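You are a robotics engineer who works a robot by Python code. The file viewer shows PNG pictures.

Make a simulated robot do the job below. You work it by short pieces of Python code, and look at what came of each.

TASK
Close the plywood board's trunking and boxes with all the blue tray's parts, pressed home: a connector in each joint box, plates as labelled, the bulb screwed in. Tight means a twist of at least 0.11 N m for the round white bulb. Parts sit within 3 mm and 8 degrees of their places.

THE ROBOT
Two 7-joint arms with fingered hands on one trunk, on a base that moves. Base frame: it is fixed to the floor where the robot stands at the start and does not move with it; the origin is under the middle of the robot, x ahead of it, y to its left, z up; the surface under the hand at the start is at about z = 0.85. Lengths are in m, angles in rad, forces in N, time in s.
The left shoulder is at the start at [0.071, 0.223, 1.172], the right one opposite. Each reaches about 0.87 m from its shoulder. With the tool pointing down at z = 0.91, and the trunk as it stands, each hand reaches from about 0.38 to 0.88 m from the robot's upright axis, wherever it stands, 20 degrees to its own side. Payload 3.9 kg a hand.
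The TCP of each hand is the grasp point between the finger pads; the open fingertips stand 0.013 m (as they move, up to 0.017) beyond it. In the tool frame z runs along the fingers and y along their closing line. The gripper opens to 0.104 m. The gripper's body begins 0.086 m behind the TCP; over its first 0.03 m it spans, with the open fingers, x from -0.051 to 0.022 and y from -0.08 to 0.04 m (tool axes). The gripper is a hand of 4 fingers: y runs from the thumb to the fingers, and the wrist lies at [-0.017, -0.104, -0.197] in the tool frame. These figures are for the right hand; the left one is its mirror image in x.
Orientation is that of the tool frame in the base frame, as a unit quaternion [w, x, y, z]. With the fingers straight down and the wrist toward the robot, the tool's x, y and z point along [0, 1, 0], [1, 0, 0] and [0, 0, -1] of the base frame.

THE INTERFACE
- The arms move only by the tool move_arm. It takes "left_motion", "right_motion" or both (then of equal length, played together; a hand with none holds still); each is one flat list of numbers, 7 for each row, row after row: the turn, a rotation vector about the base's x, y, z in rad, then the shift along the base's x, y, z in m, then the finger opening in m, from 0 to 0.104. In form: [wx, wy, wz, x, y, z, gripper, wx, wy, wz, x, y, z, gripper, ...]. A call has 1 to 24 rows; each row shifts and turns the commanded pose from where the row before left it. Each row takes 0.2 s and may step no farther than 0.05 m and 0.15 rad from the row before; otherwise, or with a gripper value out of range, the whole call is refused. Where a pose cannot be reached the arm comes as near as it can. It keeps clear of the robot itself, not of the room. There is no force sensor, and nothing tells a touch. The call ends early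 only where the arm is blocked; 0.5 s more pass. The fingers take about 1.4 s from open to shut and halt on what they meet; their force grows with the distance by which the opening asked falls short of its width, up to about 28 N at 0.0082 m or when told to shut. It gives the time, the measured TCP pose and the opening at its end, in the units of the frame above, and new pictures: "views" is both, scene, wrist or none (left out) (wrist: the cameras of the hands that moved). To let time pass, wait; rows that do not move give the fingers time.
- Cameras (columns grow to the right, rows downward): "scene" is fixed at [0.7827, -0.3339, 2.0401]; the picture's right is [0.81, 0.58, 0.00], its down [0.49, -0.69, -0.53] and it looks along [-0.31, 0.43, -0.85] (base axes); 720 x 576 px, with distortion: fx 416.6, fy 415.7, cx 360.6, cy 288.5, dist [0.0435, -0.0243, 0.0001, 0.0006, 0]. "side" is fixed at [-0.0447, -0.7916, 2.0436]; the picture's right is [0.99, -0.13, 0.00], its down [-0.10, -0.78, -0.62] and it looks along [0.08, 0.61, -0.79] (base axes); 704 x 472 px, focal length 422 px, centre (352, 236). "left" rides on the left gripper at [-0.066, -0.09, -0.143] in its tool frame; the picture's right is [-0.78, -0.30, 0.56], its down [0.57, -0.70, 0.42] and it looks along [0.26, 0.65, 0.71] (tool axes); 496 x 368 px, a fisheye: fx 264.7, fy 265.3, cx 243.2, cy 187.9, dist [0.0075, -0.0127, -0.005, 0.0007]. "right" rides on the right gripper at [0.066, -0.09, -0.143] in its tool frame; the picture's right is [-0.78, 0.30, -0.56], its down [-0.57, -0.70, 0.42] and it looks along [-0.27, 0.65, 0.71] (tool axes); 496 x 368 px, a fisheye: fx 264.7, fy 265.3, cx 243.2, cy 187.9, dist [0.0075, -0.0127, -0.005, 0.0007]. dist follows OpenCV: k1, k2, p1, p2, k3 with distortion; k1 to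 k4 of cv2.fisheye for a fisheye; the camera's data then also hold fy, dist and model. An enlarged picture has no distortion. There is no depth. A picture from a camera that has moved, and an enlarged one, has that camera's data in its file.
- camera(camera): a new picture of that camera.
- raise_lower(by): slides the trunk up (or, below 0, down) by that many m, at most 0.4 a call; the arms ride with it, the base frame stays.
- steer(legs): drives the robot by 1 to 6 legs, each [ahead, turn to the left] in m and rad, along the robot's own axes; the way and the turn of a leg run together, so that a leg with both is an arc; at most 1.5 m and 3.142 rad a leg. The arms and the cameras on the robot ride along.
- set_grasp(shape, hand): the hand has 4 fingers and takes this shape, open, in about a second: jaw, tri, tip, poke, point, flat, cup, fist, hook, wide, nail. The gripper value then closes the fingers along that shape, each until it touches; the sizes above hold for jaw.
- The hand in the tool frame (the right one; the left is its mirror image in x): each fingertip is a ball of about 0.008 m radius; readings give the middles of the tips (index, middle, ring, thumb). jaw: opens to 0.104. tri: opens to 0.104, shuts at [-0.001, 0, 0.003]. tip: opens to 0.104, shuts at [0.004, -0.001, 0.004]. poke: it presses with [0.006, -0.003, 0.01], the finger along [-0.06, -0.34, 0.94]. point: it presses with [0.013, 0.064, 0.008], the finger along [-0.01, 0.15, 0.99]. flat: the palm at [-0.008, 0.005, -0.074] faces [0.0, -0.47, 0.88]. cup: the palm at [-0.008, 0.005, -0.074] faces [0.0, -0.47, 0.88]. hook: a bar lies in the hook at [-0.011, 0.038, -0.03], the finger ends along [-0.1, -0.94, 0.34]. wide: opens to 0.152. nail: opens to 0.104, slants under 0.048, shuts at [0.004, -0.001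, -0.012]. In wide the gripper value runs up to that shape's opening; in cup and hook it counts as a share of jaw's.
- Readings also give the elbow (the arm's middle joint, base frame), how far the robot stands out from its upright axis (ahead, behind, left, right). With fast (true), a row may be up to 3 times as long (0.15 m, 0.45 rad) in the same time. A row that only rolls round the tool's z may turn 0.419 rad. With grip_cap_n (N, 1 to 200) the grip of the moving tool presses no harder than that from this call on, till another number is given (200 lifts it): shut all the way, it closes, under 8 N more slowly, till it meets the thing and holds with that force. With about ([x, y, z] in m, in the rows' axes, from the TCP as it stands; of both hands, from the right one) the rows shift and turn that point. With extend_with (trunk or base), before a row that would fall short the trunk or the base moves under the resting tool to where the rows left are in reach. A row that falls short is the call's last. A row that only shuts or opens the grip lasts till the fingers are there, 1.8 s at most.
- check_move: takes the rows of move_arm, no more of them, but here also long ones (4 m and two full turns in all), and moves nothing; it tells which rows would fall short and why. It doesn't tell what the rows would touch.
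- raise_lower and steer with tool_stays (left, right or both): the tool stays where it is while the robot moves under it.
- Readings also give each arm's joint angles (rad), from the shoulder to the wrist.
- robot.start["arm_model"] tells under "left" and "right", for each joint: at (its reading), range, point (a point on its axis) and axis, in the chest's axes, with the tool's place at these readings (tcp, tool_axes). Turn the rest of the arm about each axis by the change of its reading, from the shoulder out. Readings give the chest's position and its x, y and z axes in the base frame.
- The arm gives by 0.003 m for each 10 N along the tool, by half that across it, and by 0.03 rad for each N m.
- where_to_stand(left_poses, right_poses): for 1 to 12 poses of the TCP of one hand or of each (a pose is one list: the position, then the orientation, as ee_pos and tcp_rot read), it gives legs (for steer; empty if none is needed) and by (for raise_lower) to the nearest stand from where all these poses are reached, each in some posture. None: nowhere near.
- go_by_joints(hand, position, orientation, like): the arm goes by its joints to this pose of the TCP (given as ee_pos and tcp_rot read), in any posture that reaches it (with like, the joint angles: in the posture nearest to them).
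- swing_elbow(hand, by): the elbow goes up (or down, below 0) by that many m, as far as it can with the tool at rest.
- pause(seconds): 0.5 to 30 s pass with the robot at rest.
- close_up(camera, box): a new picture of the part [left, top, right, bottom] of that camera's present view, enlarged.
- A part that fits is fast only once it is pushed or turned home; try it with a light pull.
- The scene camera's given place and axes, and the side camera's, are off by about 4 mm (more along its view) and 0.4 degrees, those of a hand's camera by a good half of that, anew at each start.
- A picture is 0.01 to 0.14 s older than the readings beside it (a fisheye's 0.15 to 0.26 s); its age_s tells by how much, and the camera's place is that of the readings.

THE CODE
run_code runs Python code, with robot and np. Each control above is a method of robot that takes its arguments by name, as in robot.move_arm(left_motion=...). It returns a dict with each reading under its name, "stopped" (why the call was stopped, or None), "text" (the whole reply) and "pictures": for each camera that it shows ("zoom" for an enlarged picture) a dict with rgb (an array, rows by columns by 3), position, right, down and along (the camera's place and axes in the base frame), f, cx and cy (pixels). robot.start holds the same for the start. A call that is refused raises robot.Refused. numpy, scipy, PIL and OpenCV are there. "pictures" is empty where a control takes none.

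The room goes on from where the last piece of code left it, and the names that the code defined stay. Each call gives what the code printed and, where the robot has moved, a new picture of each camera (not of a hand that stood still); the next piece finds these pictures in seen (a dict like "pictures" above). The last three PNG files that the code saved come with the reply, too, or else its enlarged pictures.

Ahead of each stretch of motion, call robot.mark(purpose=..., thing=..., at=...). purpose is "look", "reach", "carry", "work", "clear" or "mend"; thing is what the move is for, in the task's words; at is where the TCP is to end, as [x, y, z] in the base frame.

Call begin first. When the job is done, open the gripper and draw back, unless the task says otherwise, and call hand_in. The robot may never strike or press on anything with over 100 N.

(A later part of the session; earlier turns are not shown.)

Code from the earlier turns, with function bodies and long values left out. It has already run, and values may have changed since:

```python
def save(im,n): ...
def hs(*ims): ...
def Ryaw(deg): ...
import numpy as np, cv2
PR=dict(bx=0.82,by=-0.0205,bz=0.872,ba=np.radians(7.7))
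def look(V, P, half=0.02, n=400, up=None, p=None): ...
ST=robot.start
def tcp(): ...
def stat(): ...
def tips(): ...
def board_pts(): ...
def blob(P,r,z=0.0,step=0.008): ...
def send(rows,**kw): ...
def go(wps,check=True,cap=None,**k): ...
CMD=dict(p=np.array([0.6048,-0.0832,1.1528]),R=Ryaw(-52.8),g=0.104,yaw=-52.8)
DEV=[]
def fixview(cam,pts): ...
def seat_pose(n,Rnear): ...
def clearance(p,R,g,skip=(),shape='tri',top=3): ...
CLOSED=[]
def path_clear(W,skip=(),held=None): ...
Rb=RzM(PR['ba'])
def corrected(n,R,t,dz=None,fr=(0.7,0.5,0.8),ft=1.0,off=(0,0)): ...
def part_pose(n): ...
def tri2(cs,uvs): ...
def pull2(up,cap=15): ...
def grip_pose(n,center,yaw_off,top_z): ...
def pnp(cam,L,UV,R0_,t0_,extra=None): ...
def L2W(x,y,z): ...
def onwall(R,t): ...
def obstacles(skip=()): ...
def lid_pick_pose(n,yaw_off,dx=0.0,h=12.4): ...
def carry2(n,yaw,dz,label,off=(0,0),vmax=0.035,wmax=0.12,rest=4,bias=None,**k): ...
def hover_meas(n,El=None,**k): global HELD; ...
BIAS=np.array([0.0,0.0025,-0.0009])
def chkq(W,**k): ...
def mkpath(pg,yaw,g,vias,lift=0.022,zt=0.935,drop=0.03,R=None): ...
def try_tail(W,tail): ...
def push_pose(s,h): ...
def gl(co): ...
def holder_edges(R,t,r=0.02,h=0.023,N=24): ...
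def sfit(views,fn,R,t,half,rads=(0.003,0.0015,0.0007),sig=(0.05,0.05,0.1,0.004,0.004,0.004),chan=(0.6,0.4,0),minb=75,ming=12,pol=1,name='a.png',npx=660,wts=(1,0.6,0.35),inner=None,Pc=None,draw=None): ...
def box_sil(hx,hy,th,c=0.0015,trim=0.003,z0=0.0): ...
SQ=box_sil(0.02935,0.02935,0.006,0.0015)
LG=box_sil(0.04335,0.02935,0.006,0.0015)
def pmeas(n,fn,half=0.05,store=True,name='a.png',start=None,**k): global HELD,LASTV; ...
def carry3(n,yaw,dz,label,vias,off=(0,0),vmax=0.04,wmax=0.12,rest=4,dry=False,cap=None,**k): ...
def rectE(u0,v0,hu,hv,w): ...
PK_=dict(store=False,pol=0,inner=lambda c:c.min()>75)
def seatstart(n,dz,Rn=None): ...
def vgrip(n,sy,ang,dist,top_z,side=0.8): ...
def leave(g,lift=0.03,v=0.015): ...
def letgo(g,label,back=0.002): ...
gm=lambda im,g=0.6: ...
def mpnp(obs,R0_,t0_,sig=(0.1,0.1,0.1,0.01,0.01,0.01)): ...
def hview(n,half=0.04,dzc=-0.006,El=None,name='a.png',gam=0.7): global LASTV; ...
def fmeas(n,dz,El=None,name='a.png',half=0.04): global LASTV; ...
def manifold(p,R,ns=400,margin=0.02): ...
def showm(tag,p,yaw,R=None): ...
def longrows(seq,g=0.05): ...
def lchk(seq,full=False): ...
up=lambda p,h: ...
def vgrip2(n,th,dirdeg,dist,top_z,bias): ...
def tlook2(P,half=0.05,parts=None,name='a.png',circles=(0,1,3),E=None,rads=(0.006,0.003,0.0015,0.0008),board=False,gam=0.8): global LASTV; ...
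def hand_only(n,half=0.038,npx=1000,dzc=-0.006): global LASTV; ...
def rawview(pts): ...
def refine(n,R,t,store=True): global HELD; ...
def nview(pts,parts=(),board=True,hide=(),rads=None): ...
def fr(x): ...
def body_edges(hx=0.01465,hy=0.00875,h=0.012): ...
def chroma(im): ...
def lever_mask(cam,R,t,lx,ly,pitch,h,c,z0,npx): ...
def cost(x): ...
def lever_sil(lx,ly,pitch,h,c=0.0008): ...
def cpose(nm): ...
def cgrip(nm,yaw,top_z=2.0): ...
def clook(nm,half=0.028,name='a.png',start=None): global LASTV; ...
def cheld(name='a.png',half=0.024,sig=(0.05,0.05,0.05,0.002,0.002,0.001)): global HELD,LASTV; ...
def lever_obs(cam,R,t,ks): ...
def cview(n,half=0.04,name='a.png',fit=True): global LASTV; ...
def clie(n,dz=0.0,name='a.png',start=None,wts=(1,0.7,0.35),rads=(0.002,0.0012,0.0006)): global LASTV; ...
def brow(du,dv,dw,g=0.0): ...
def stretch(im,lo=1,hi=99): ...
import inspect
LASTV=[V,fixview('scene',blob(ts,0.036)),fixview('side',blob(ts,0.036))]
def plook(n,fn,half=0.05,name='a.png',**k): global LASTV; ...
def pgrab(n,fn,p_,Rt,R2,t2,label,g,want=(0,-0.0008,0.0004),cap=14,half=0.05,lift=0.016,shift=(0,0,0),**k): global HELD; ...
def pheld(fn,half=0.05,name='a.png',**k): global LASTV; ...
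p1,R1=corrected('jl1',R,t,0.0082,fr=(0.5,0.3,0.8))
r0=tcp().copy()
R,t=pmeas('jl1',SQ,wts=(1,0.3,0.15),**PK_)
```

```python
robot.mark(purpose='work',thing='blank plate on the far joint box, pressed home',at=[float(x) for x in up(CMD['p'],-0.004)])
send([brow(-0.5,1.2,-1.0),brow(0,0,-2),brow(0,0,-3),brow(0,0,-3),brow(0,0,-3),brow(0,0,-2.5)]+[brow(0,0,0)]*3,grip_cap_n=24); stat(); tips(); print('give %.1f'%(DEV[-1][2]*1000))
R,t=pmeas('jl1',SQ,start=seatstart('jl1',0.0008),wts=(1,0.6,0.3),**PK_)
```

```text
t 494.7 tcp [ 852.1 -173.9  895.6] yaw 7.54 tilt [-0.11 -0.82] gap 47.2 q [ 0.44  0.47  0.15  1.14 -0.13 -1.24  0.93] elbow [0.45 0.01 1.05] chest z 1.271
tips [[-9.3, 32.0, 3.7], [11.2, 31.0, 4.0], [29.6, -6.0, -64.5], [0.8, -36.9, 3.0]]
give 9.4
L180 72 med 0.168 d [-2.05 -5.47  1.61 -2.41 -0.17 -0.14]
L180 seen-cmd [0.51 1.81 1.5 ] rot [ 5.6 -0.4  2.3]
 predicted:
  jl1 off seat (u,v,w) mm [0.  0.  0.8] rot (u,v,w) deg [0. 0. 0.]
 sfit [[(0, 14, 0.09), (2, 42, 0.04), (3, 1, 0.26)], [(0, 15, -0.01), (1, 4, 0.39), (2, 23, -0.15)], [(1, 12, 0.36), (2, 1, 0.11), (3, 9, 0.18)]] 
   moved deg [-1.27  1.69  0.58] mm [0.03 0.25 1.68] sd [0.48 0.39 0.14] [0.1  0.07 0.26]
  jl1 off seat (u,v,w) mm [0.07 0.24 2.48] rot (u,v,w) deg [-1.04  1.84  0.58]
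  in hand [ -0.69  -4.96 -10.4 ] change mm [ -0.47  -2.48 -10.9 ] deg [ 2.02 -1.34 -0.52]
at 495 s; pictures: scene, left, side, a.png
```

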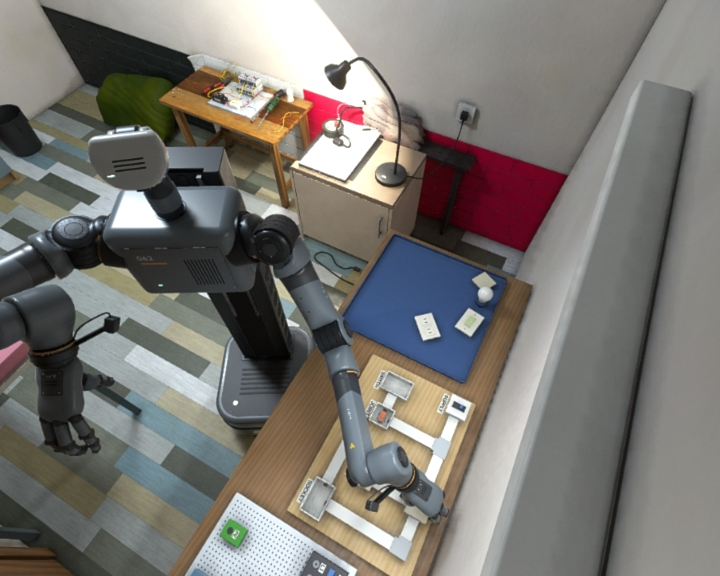

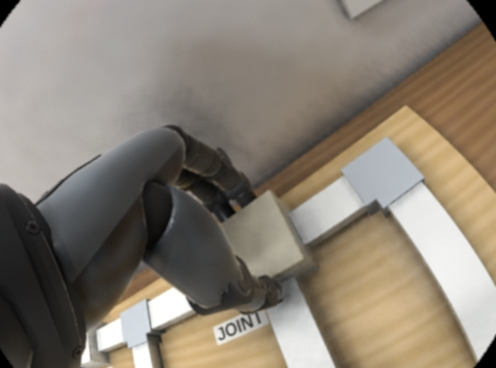

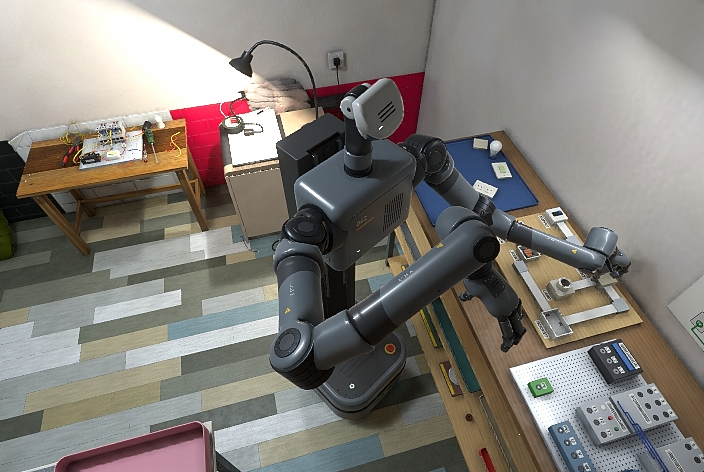

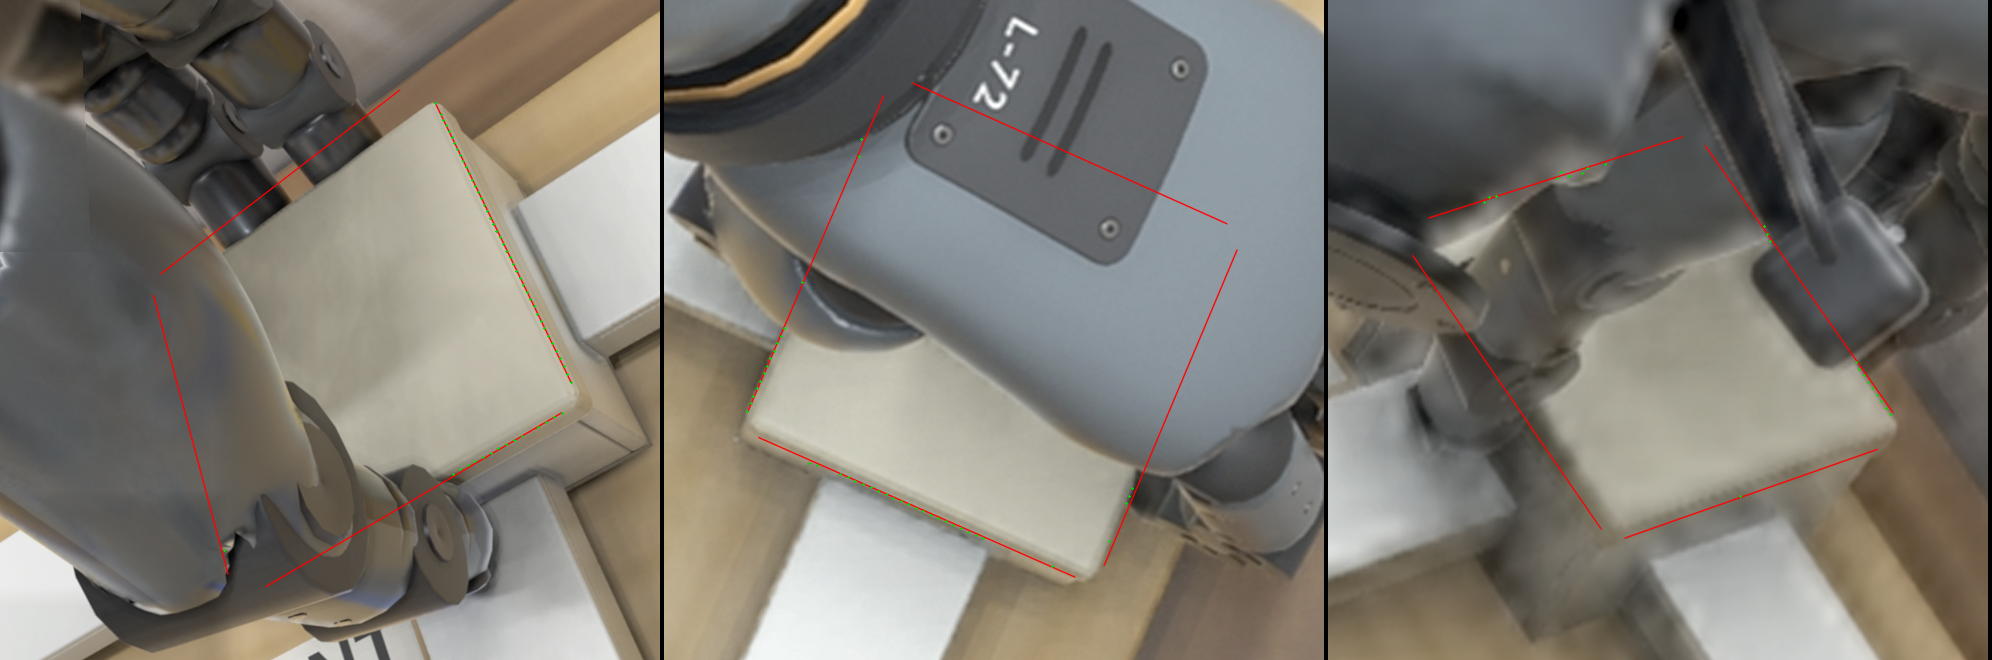

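```python
send([brow(0,0,-2)]+[brow(0,0,0)]*2,grip_cap_n=24); stat(); gv=DEV[-1][2]; print('give %.1f'%(gv*1000))
robot.mark(purpose='work',thing='blank plate on the far joint box, light pull to check it',at=[float(x) for x in up(CMD['p'],gv+0.002)])
pull2(gv+0.0025,cap=15); tips()
R,t=pmeas('jl1',SQ,start=seatstart('jl1',0.0008),wts=(1,0.6,0.3),**PK_)
```

```text
t 495.4 tcp [ 852.1 -173.9  895.4] yaw 7.54 tilt [-0.19 -0.74] gap 47.0 q [ 0.44  0.47  0.15  1.14 -0.13 -1.24  0.93] elbow [0.45 0.01 1.06] chest z 1.271
give 11.2
t 496.7 tcp [ 852.1 -173.2  897.1] yaw 7.54 tilt [-0.05 -0.41] gap 48.9 q [ 0.44  0.47  0.15  1.16 -0.13 -1.26  0.92] elbow [0.45 0.01 1.05] chest z 1.271
   give -0.8
tips [[-9.3, 32.0, 3.7], [11.2, 31.0, 4.0], [29.6, -6.0, -64.5], [-0.4, -38.7, 3.5]]
L181 101 med 0.095 d [ 0.81 -2.8   0.58  0.65  1.51 -0.31]
L181 seen-cmd [-1.47  0.08 -0.79] rot [ 2.4 -1.8  0.3]
 predicted:
  jl1 off seat (u,v,w) mm [0.  0.  0.8] rot (u,v,w) deg [0. 0. 0.]
 sfit [[(0, 1, 0.01), (1, 33, -0.03), (2, 42, 0.01), (3, 1, 0.04)], [(0, 13, 0.18), (1, 12, 0.4), (2, 28, -0.36)], [(1, 10, 0.08), (3, 4, 0.13)]] 
   moved deg [-0.4  -0.7   0.18] mm [-0.12  0.77  0.34] sd [0.28 0.39 0.14] [0.11 0.07 0.24]
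  jl1 off seat (u,v,w) mm [-0.01  0.78  1.14] rot (u,v,w) deg [-0.49 -0.64  0.18]
  in hand [ 1.24 -2.86  0.39] change mm [ 1.46 -0.38 -0.11] deg [-0.4  -0.59 -0.25]
at 497 s; pictures: scene, right, side, a.png
```

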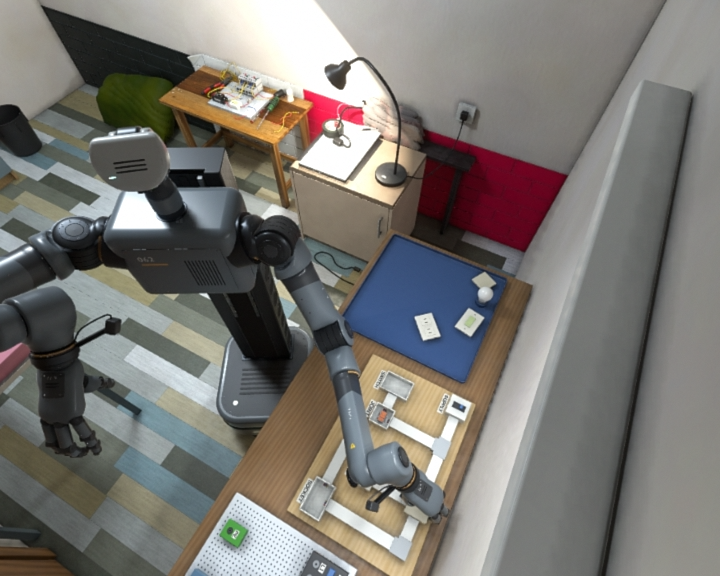

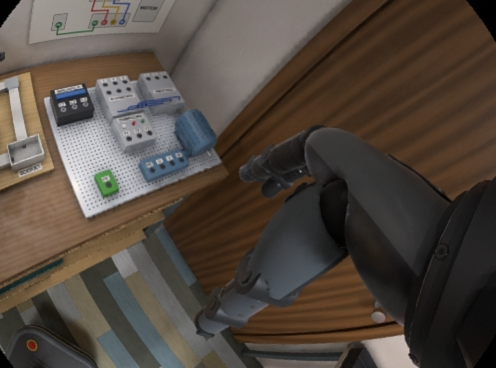

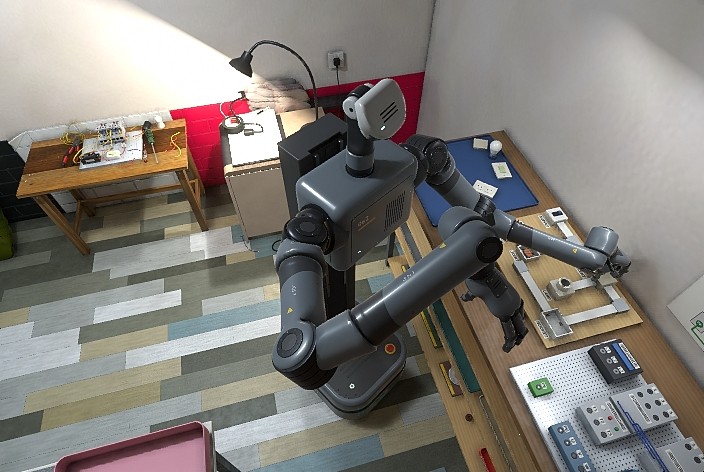

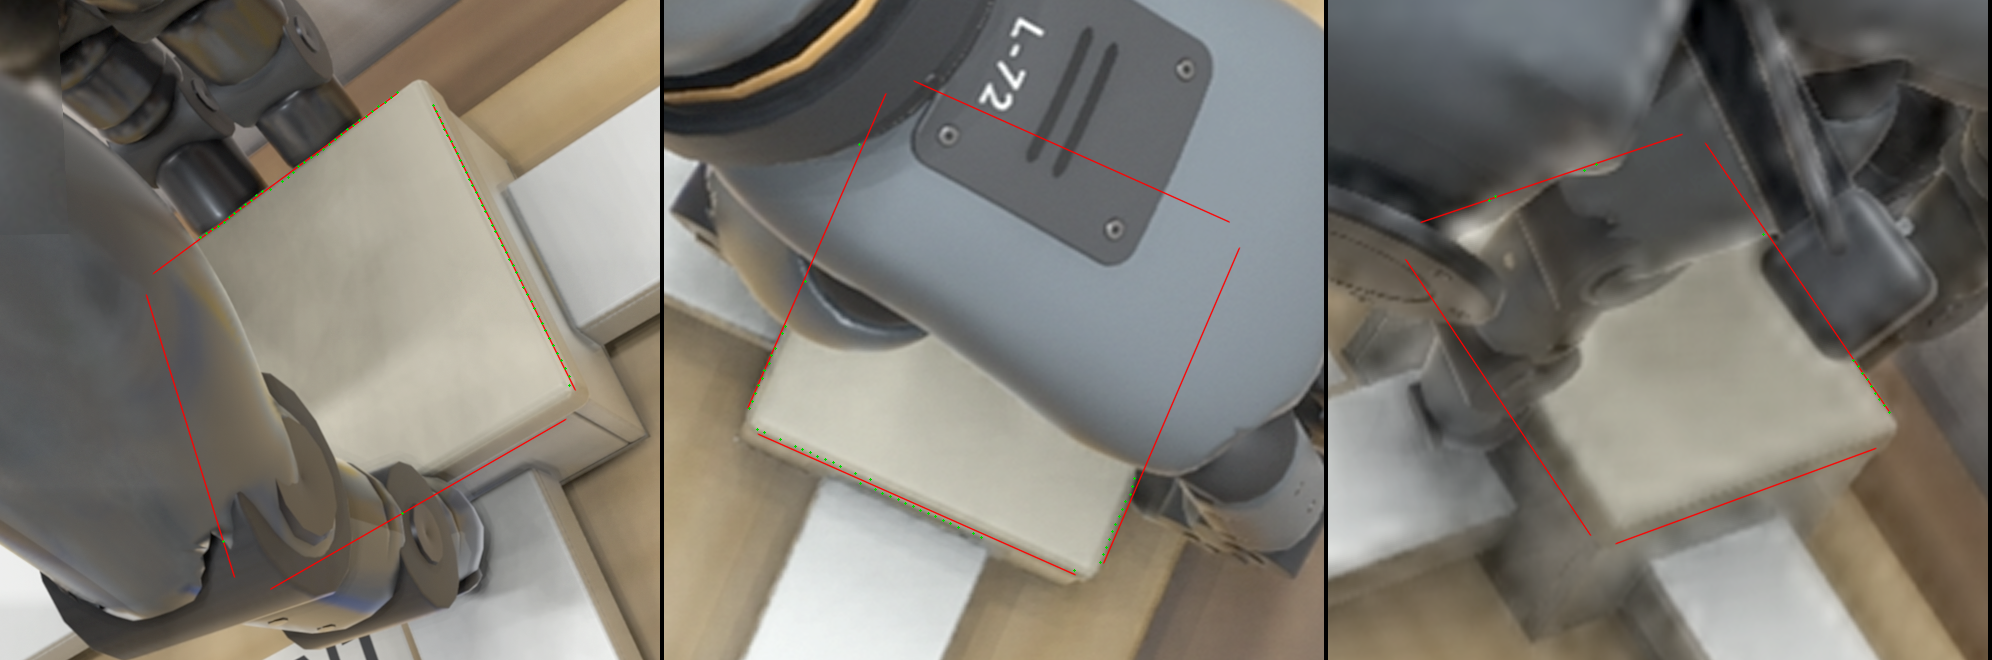

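```python
Vprev=LASTV
pull2(0.0013,cap=15)
Rs,ts=seatstart('jl1',0.0008); pe=blob(ts,0.048)
Vn=[fixview('scene',pe),fixview('side',pe)]
ims=[look(W,ts,0.045,480)[0] for W in (Vprev[1],Vn[0],Vprev[2],Vn[1])]
save(hs(*ims),'a.png')
V=nview(np.concatenate([pe,board_pts()]),hide=('jl1',))
```

```text
t 497.6 tcp [ 852.1 -173.1  897.1] yaw 7.38 tilt [-0.05 -0.41] gap 48.8 q [ 0.44  0.47  0.15  1.17 -0.13 -1.26  0.92] elbow [0.45 0.01 1.05] chest z 1.271
   give -2.1
L182 104 med 0.117 d [ 1.38 -2.23  0.29  1.2   1.98  0.31]
L182 seen-cmd [-1.57  0.07 -1.74] rot [ 1.6 -2.1 -0. ]
at 498 s; pictures: scene, side, a.png
```

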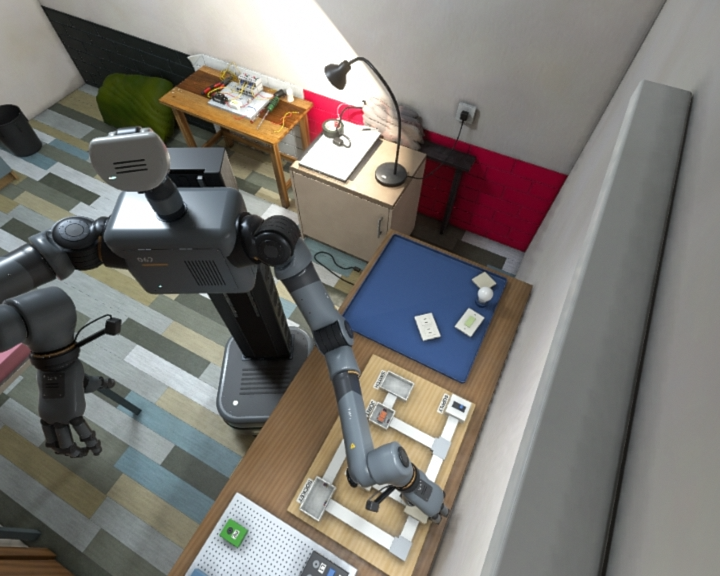

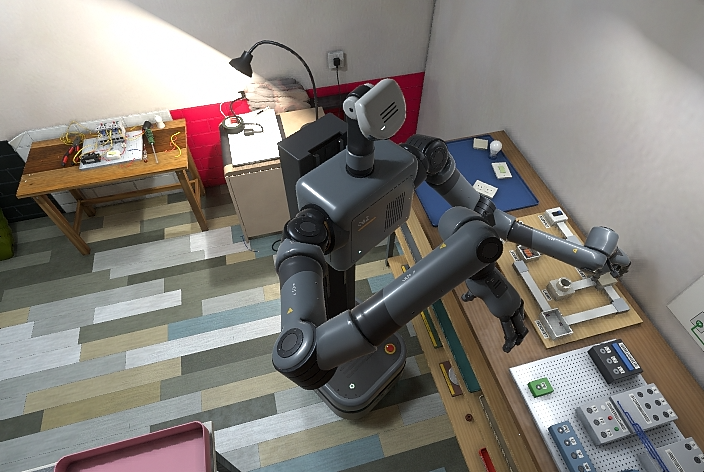

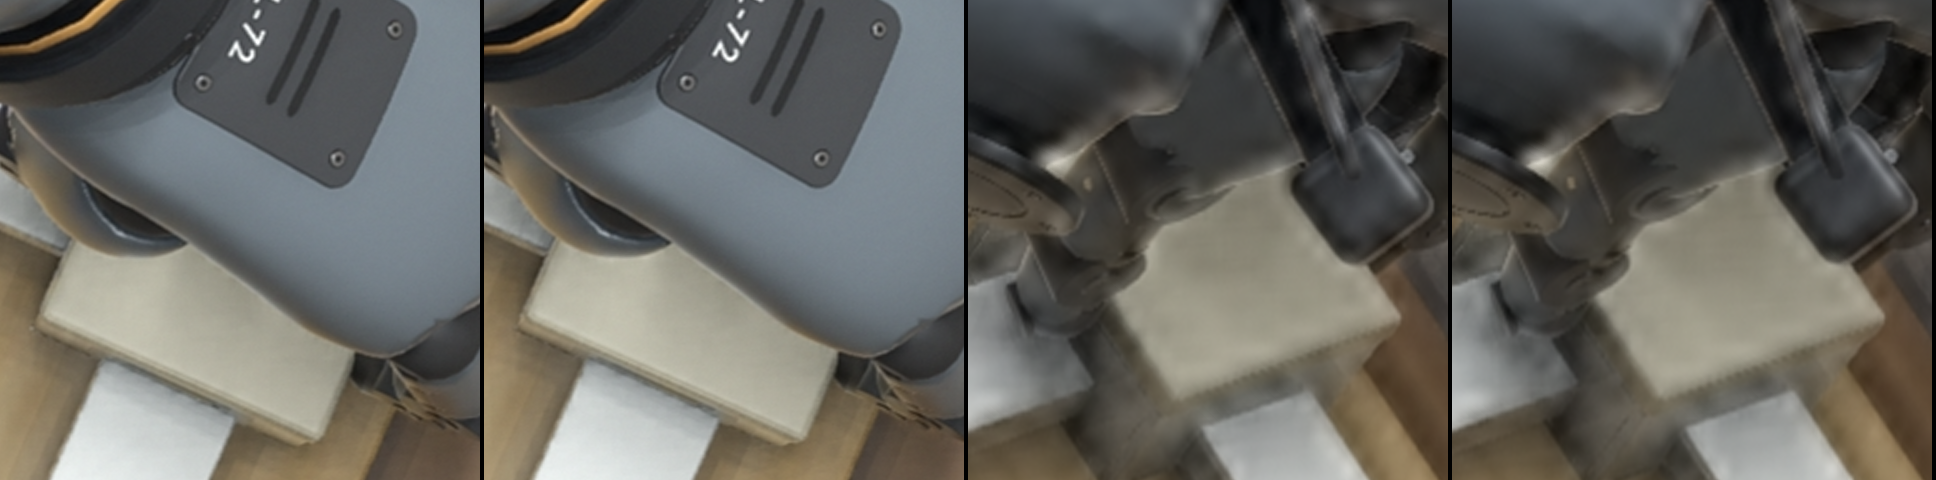

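```python
CLOSED.append('J2')
pg,Rg,yaw=grip_pose('jl2',(0,0),-90,0.4)
for y in (-21.4,-19,-17,-15,-12):
    for h in (0,0.02,0.05):
        Q,el,mg=manifold(up(pg,h),Ryaw(y),ns=60); print(y,h,len(Q),'%.2f'%(mg.max() if len(mg) else -1),end=' | ')
    print()
for dzt in (0.02,0.04,0.06):
    Q,el,mg=manifold(up(pg,dzt),Rg,ns=60); print('trunk down',dzt,len(Q),'%.2f'%(mg.max() if len(mg) else -1))
print(lchk([(up(CMD['p'],0.04),7.7),(np.array([0.74,0.06,0.97]),0),(np.array([0.62,0.40,0.98]),-15),(up(pg,0.11),-21.4),(pg,-21.4)],full=True))
for g in (0.066,0.07):
    for s in (0,0.002):
        p2,R2_,_=grip_pose('jl2',(0,0),0,0.4); print(g,s,clearance(p2-R2_@np.array([0,s,0]),R2_,g,skip=('jl2',)))
```

```text
-21.4 0 0 -1.00 | -21.4 0.02 0 -1.00 | -21.4 0.05 19 0.53 | 
-19 0 0 -1.00 | -19 0.02 17 0.33 | -19 0.05 22 0.63 | 
-17 0 0 -1.00 | -17 0.02 19 0.48 | -17 0.05 38 0.62 | 
-15 0 16 0.36 | -15 0.02 22 0.57 | -15 0.05 32 0.67 | 
-12 0 31 0.59 | -12 0.02 31 0.68 | -12 0.05 32 0.64 | 
trunk down 0.02 0 -1.00
trunk down 0.04 23 0.42
trunk down 0.06 19 0.51
left hand would fall short: row 5 (row 5: the arm is stretched; short by 0.032 m and 0.0 rad; the last pose is in reach with the trunk moved by -0.05 m; with extend_with the robot looks for a place from which the rows are in reach)
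left fingertips at the last pose, as now bent (base frame): [[0.702, 0.517, 0.863], [0.709, 0.536, 0.863], [0.682, 0.567, 0.931], [0.641, 0.551, 0.864]]
0.066 0 [(-6.3, 'rim'), (15.0, 'bulb'), (26.6, 'ring')]
0.066 0.002 [(-5.1, 'rim'), (14.6, 'bulb'), (26.2, 'ring')]
0.07 0 [(-8.0, 'rim'), (15.0, 'bulb'), (26.2, 'ring')]
0.07 0.002 [(-6.3, 'rim'), (14.5, 'bulb'), (25.8, 'ring')]
at 498 s; pictures: scene, side
```

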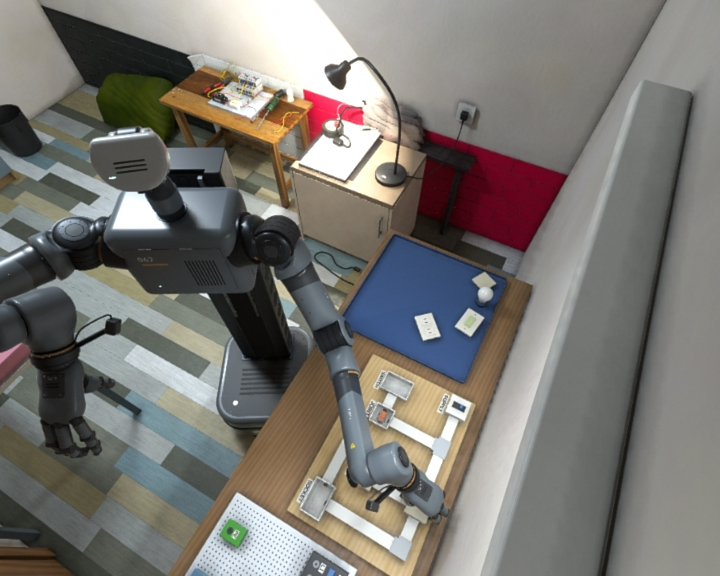

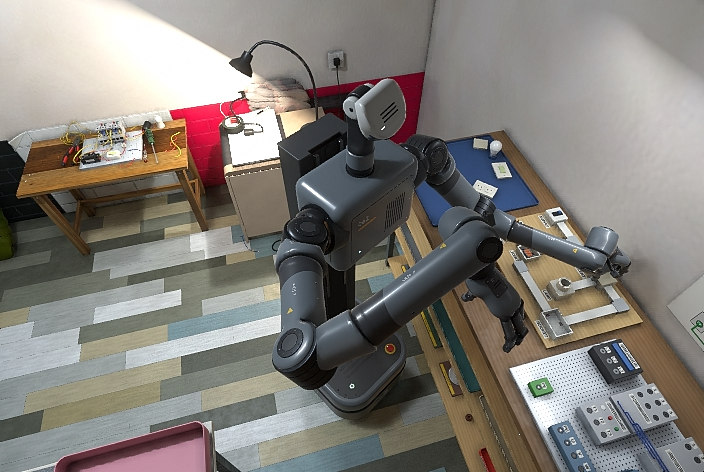

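```python
print({k:np.round(v,3) if not isinstance(v,(str,type(None),dict)) else v for k,v in ST.items() if k not in ('text','pictures')})
HP=np.array([0.6995,-0.1953,0.955])
for dzt in (0,0.06,0.10):
    print('trunk down',dzt)
    s=''
    for y in range(-165,181,15):
        Q,el,mg=manifold(up(HP,dzt),Ryaw(y),ns=50); s+=' %d:%s'%(y,'%.1f'%mg.max() if len(mg) else '-')
    print(s)
    for n,y in (('jl2',7.7),('jl2',-82.3),('swP',-82.3),('swP',7.7),('soP',7.7)):
        Q,el,mg=manifold(up(seat_pose(n,np.eye(3))[1],dzt),Ryaw(y),ns=50); print('  ',n,y,'%.2f'%mg.max() if len(mg) else '-',end='')
    print()
```

```text
{'stopped': None, 'time': np.float64(497.6), 'left_ee_pos': array([ 0.852, -0.173,  0.897]), 'left_tcp_rot': array([0.003, 0.66 , 0.751, 0.002]), 'left_finger_gap': np.float64(0.049), 'left_shape': 'tri', 'left_fingertips': array([[-0.009,  0.032,  0.004],
       [ 0.011,  0.031,  0.004],
       [ 0.03 , -0.006, -0.064],
       [-0.   , -0.039,  0.004]]), 'left_joint angles': array([ 0.435,  0.469,  0.154,  1.166, -0.126, -1.264,  0.922]), 'left_elbow': array([0.45 , 0.008, 1.055]), 'right_ee_pos': array([ 0.28 , -0.442,  1.278]), 'right_tcp_rot': array([ 0.   ,  0.948,  0.319, -0.001]), 'right_finger_gap': np.float64(0.104), 'right_shape': 'jaw', 'right_fingertips': array([[ 0.012,  0.059,  0.003],
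       [-0.011,  0.06 ,  0.004],
       [-0.035,  0.06 , -0.   ],
       [ 0.   , -0.06 ,  0.001]]), 'right_joint angles': array([ 1.511,  1.073, -0.764,  1.927, -1.824,  1.765, -2.047]), 'right_elbow': array([-0.085, -0.508,  1.354]), "left joints allow a turn about the tool's z of": array([ 1.745, -0.873]), 'trunk travel left (down, up)': array([-0.723,  0.217]), 'robot x, y, heading': array([ 0.043, -0.02 , -0.925]), 'stands out': array([0.66 , 0.238, 0.622, 0.466]), 'chest position': array([ 0.039, -0.02 ,  1.271]), 'chest axes': array([[ 0.605, -0.796, -0.001],
       [ 0.796,  0.605, -0.001],
       [ 0.001, -0.   ,  1.   ]])}
trunk down 0
 -165:0.5 -150:0.6 -135:0.8 -120:1.0 -105:1.1 -90:1.0 -75:0.8 -60:0.6 -45:0.6 -30:0.7 -15:0.7 0:0.7 15:0.7 30:0.4 45:0.5 60:0.5 75:0.5 90:0.4 105:0.3 120:0.4 135:0.3 150:0.3 165:0.3 180:0.3
   jl2 7.7 0.45   jl2 -82.3 0.59   swP -82.3 0.51   swP 7.7 0.37   soP 7.7 0.72
trunk down 0.06
 -165:0.4 -150:0.5 -135:0.7 -120:0.9 -105:1.0 -90:0.8 -75:0.6 -60:0.5 -45:0.5 -30:0.7 -15:0.7 0:0.7 15:0.4 30:0.6 45:0.4 60:0.4 75:0.4 90:0.3 105:0.3 120:0.3 135:0.2 150:0.3 165:0.2 180:0.3
   jl2 7.7 0.37   jl2 -82.3 0.46   swP -82.3 0.46   swP 7.7 0.26   soP 7.7 0.57
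trunk down 0.1
 -165:0.4 -150:0.4 -135:0.7 -120:0.8 -105:0.9 -90:0.8 -75:0.6 -60:0.5 -45:0.5 -30:0.6 -15:0.7 0:0.5 15:0.6 30:0.4 45:0.4 60:0.3 75:0.3 90:0.3 105:0.4 120:0.2 135:0.2 150:0.2 165:0.2 180:0.3
   jl2 7.7 0.38   jl2 -82.3 0.68   swP -82.3 0.54   swP 7.7 0.26   soP 7.7 0.66
at 498 s; pictures: none, as the robot has not moved
```

```python
pg,Rg,yaw=grip_pose('soP',(0,0),-90,0.4)
letgo(0.068,'blank plate on the far joint box',back=0.0015)
robot.mark(purpose='reach',thing='socket plate',at=[float(x) for x in pg])
W=mkpath(up(pg,0.018)-BIAS,yaw,0.074,[(750,40,20)],lift=0.028,zt=0.945,drop=0.028)
W[0]=(W[0][0],W[0][1],0.068,0.014,W[0][4])
path_clear(W)
ok,msg=chkq(W); print(ok,msg)
if ok:
    go(W,check=False,rest=4,cap=22); tips()
    p_,Rt,R2,t2=plook('soP',LG,half=0.06)
```

```text
rows 18 3:J2 13 20 31 42 44 48 31 30 36 53 48 41 36 24 16 14 14
True 
t 503.3 tcp [608.1 276.8 886.1] yaw 49.29 tilt [-0.04 -0.11] gap 73.7 q [-0.78  0.22  0.63  2.13  0.02 -1.37  1.24] elbow [0.18 0.26 1.06] chest z 1.270
   read-cmd [-3.2  2.6 -0. ] dyaw -0.23
tips [[-10.9, 44.0, 4.1], [11.2, 44.9, 3.8], [29.5, -8.1, -53.7], [0.3, -46.7, 2.8]]
 sfit [[(1, 43, 0.0), (2, 42, 0.03), (3, 57, 0.03)]] 
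   moved deg [-0.1   0.13  0.05] mm [ 4.07  2.17 -5.62] sd [0.1  0.11 0.07] [0.06 0.1  0.21]
  in tool [ 0.63  5.5  24.69] yaw 139.57
at 503 s; pictures: scene, left, side, a.png
```

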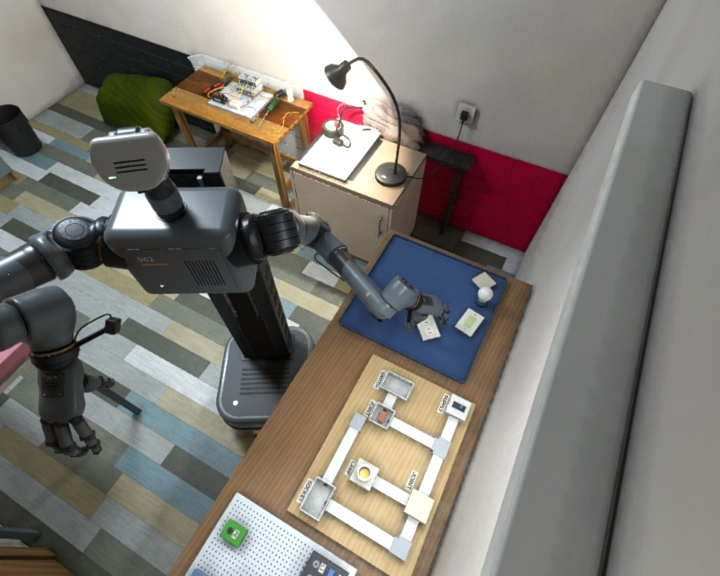

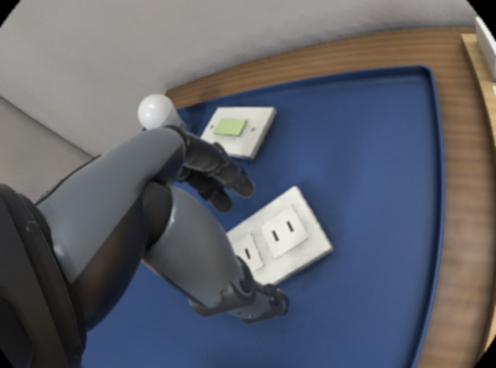

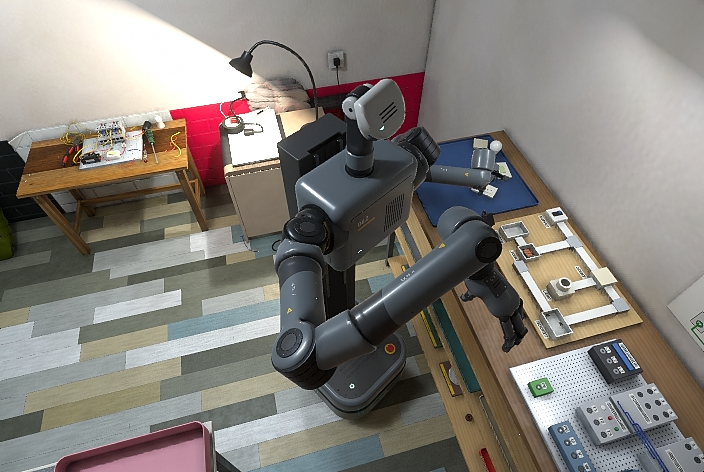

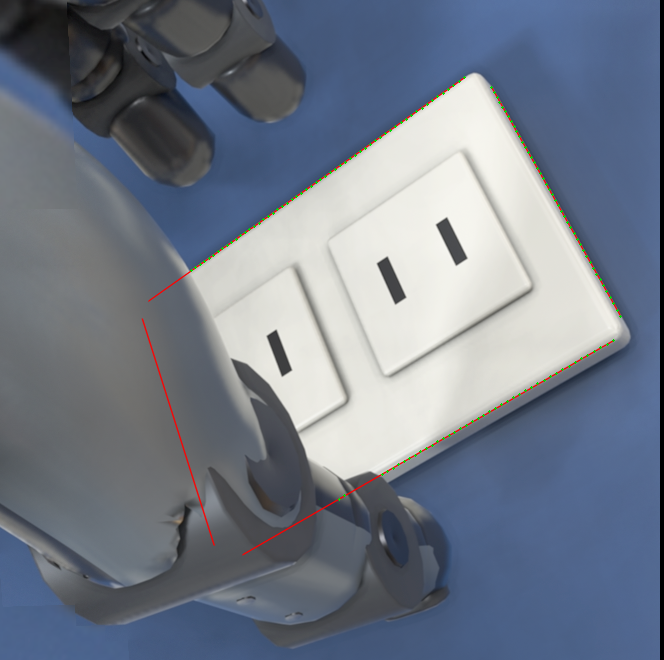

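```python
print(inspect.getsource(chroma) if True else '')
BL_=dict(chan=(1.0,0.0,-1.0),ming=10,inner=lambda c:(c.min()>45) and (c[2]-c[0]<35))
p_,Rt,R2,t2=plook('soP',LG,half=0.06,**BL_)
```

```text
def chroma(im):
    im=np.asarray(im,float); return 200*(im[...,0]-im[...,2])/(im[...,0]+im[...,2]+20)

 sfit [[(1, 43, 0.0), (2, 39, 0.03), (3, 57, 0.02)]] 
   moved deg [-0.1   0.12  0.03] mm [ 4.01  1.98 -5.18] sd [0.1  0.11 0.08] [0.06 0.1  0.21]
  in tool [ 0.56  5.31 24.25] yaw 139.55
at 503 s; pictures: a.png
```

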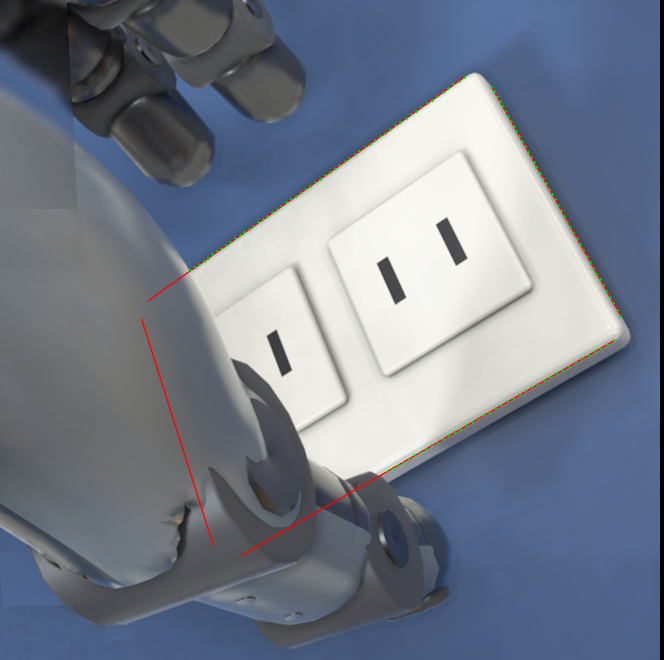

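```python
def only(fn,keep): return lambda C:[e for i,e in enumerate(fn(C)) if i in keep]
Rp,tp=part_pose('soP'); tp=np.array([tp[0],tp[1],PR['tz']+0.013]); V=LASTV[0]
R2,t2=sfit([V],only(LG,(0,1,3)) if False else LG,Rp,tp,0.06,rads=(0.004,0.002,0.001,0.0007),sig=(0.002,0.002,0.05,0.004,0.004,0.0008),name='a.png',chan=chroma,ming=8,inner=lambda c:c.min()>40,npx=900)
print('  in tool',np.round(Rt.T@(t2-p_)*1000,2))
im,cam=look(V,tp,0.06,900)
for x,y0 in ((720,500),(620,555)):
    print([tuple(im[y,x]) for y in range(y0,y0+60,4)])
```

```text
sfit [[(1, 43, -0.0), (2, 39, 0.01), (3, 55, -0.0)]] 
   moved deg [ 0.01  0.01 -0.02] mm [ 2.2  -1.3  -0.14] sd [0.1  0.11 0.07] [0.05 0.09 0.2 ]
  in tool [-0.19  1.64 19.2 ]
[(np.uint8(215), np.uint8(214), np.uint8(206)), (np.uint8(215), np.uint8(215), np.uint8(205)), (np.uint8(215), np.uint8(214), np.uint8(206)), (np.uint8(215), np.uint8(213), np.uint8(205)), (np.uint8(207), np.uint8(206), np.uint8(198)), (np.uint8(200), np.uint8(199), np.uint8(191)), (np.uint8(179), np.uint8(179), np.uint8(174)), (np.uint8(161), np.uint8(161), np.uint8(158)), (np.uint8(108), np.uint8(111), np.uint8(116)), (np.uint8(88), np.uint8(93), np.uint8(102)), (np.uint8(85), np.uint8(90), np.uint8(100)), (np.uint8(83), np.uint8(87), np.uint8(99)), (np.uint8(44), np.uint8(51), np.uint8(65)), (np.uint8(27), np.uint8(35), np.uint8(49)), (np.uint8(37), np.uint8(45), np.uint8(61))]
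[(np.uint8(209), np.uint8(209), np.uint8(200)), (np.uint8(210), np.uint8(210), np.uint8(202)), (np.uint8(209), np.uint8(209), np.uint8(201)), (np.uint8(208), np.uint8(208), np.uint8(200)), (np.uint8(206), np.uint8(204), np.uint8(198)), (np.uint8(197), np.uint8(196), np.uint8(189)), (np.uint8(190), np.uint8(190), np.uint8(184)), (np.uint8(167), np.uint8(167), np.uint8(163)), (np.uint8(148), np.uint8(149), np.uint8(149)), (np.uint8(95), np.uint8(100), np.uint8(110)), (np.uint8(84), np.uint8(89), np.uint8(102)), (np.uint8(83), np.uint8(88), np.uint8(101)), (np.uint8(83), np.uint8(89), np.uint8(105)), (np.uint8(35), np.uint8(46), np.uint8(67)), (np.uint8(40), np.uint8(52), np.uint8(73))]
at 503 s; pictures: a.png
```

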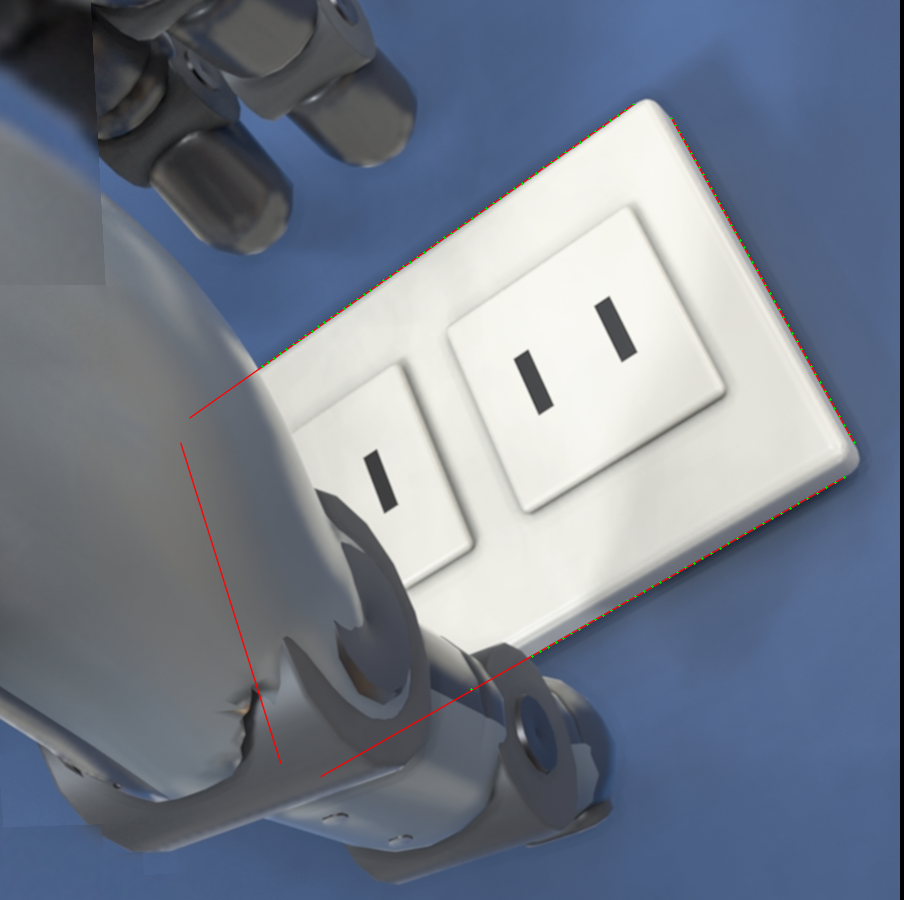

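```python
CK_=dict(chan=chroma,ming=8,inner=lambda c:c.min()>40)
H2=pgrab('soP',LG,p_,Rt,R2,t2,'socket plate',0.074,want=(0,-0.0018,0.0004),half=0.06,**CK_)
```

```text
t 504.4 tcp [611.5 279.6 866.7] yaw 49.29 tilt [0. 0.] gap 73.7 q [-0.76  0.21  0.61  2.07 -0.   -1.32  1.25] elbow [0.18 0.25 1.06] chest z 1.270
   read-cmd [-2.2  2.9 -0.6] dyaw -0.23
t 506.5 tcp [611.6 279.7 867. ] yaw 49.50 tilt [-0.15 -0.07] gap 51.3 q [-0.76  0.21  0.61  2.07 -0.   -1.32  1.25] elbow [0.18 0.25 1.06] chest z 1.270
tips [[-9.6, 32.4, 4.0], [10.4, 33.3, 3.9], [30.0, -7.4, -61.8], [0.1, -35.8, 3.2]]
t 508.0 tcp [611.8 279.3 883.3] yaw 49.29 tilt [-0.11  0.04] gap 51.3 q [-0.76  0.22  0.64  2.11  0.02 -1.36  1.24] elbow [0.19 0.25 1.06] chest z 1.270
   read-cmd [-1.9  2.6 -0. ] dyaw -0.23
tips [[-9.6, 32.4, 4.0], [10.4, 33.3, 3.9], [29.6, -5.2, -63.3], [0.1, -35.8, 3.2]]
 sfit [[(1, 43, -0.0), (2, 30, -0.02), (3, 38, 0.0)]] 
   moved deg [-0.1  -0.17 -0.17] mm [0.44 0.85 0.43] sd [0.31 0.36 0.11] [0.13 0.27 0.58]
  in hand [ 0.22 -0.87 -0.03] was [ 0.  -1.8  0.4] deg [-0.04 -0.19  0.17]
at 508 s; pictures: scene, left, side, a.png
```

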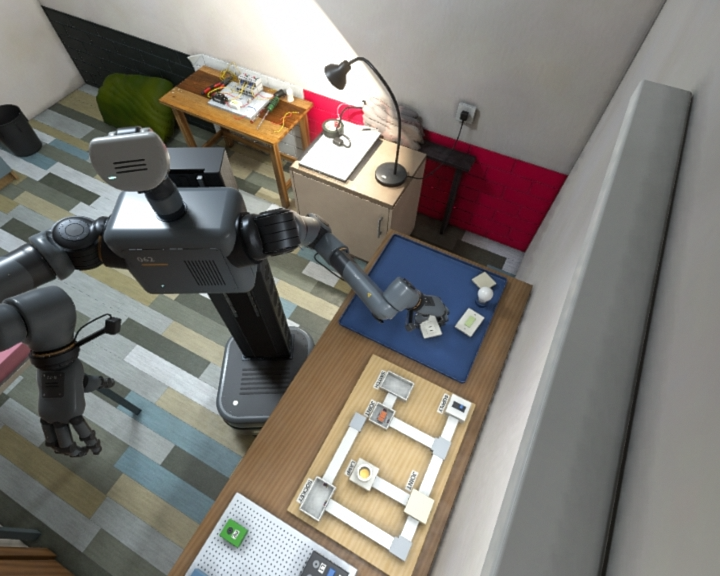

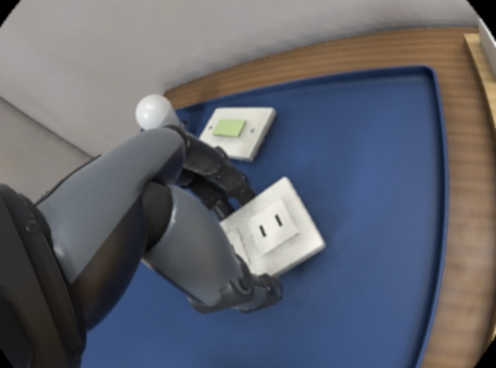

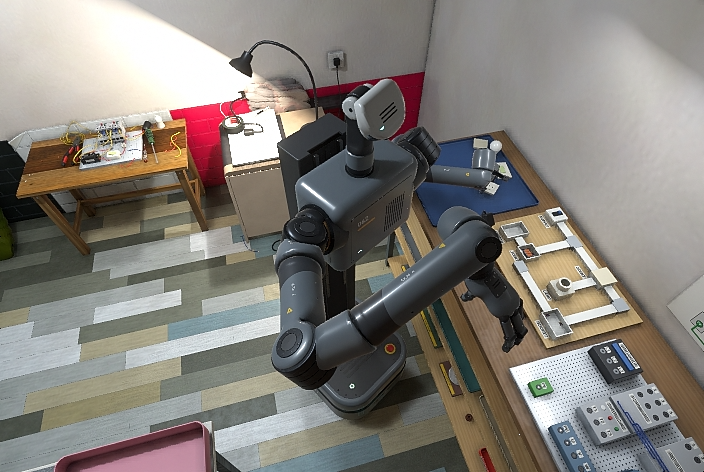

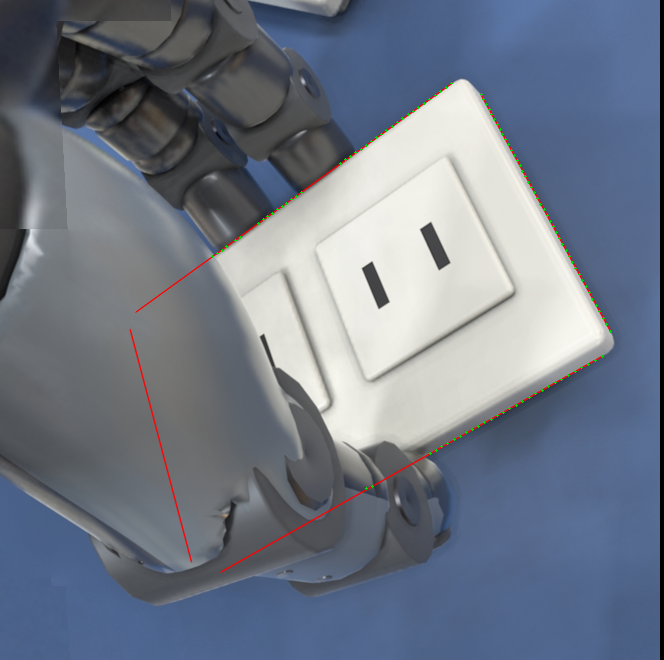

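```python
HELD=H2
ok=carry3('soP',7.7,0.0105,'socket plate on the socket box',[(660,100,30),(660,-120,14)],zt=0.955,drop=0.04,lift=0.03,off=(0.0022,0.0003))
if ok: R,t=pmeas('soP',LG,half=0.06,wts=(1,0.3,0.15),**PK_)
```

```text
rows 20 45 57 50 54 46 49 53 53 53 53 38 21 19 21 40 34 17 8:socket 5:socket 5:socket
t 512.9 tcp [ 636.2 -304.4  905.4] yaw 8.03 tilt [-0.01  0.16] gap 50.5 q [ 0.34  0.39 -0.38  1.61 -0.15 -1.71  1.42] elbow [0.41 0.01 1.02] chest z 1.271
   read-cmd [-2.6  3.5 -1.5] dyaw 0.15
tips [[-9.6, 32.4, 4.0], [10.4, 33.3, 3.9], [30.8, -3.5, -65.3], [0.1, -35.8, 3.2]]
L186 59 med 0.037 d [-3.05  2.06 -4.76 -0.34  3.2  -0.5 ]
L186 seen-cmd [-2.7   1.6  -0.78] rot [-3.9  1.8  4.2]
 predicted:
  soP off seat (u,v,w) mm [-0.6  -0.23 10.62] rot (u,v,w) deg [-0.21  0.13  0.24]
 sfit [[(1, 43, 0.02), (2, 26, 0.01), (3, 44, -0.03)], [(1, 25, -0.47), (2, 18, 0.08), (3, 11, 0.1)], [(0, 10, 0.02), (1, 1, 0.3), (2, 22, -0.46), (3, 26, 0.52)]] 
   moved deg [-0.45 -0.11  0.11] mm [ 0.33  0.69 -1.08] sd [0.23 0.19 0.1 ] [0.09 0.05 0.2 ]
  soP off seat (u,v,w) mm [-0.18  0.41  9.53] rot (u,v,w) deg [-0.67  0.08  0.35]
  in hand [ 0.86 -0.44  1.06] change mm [0.64 0.43 1.08] deg [-0.05 -0.46 -0.11]
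at 513 s; pictures: scene, left, side, a.png
```

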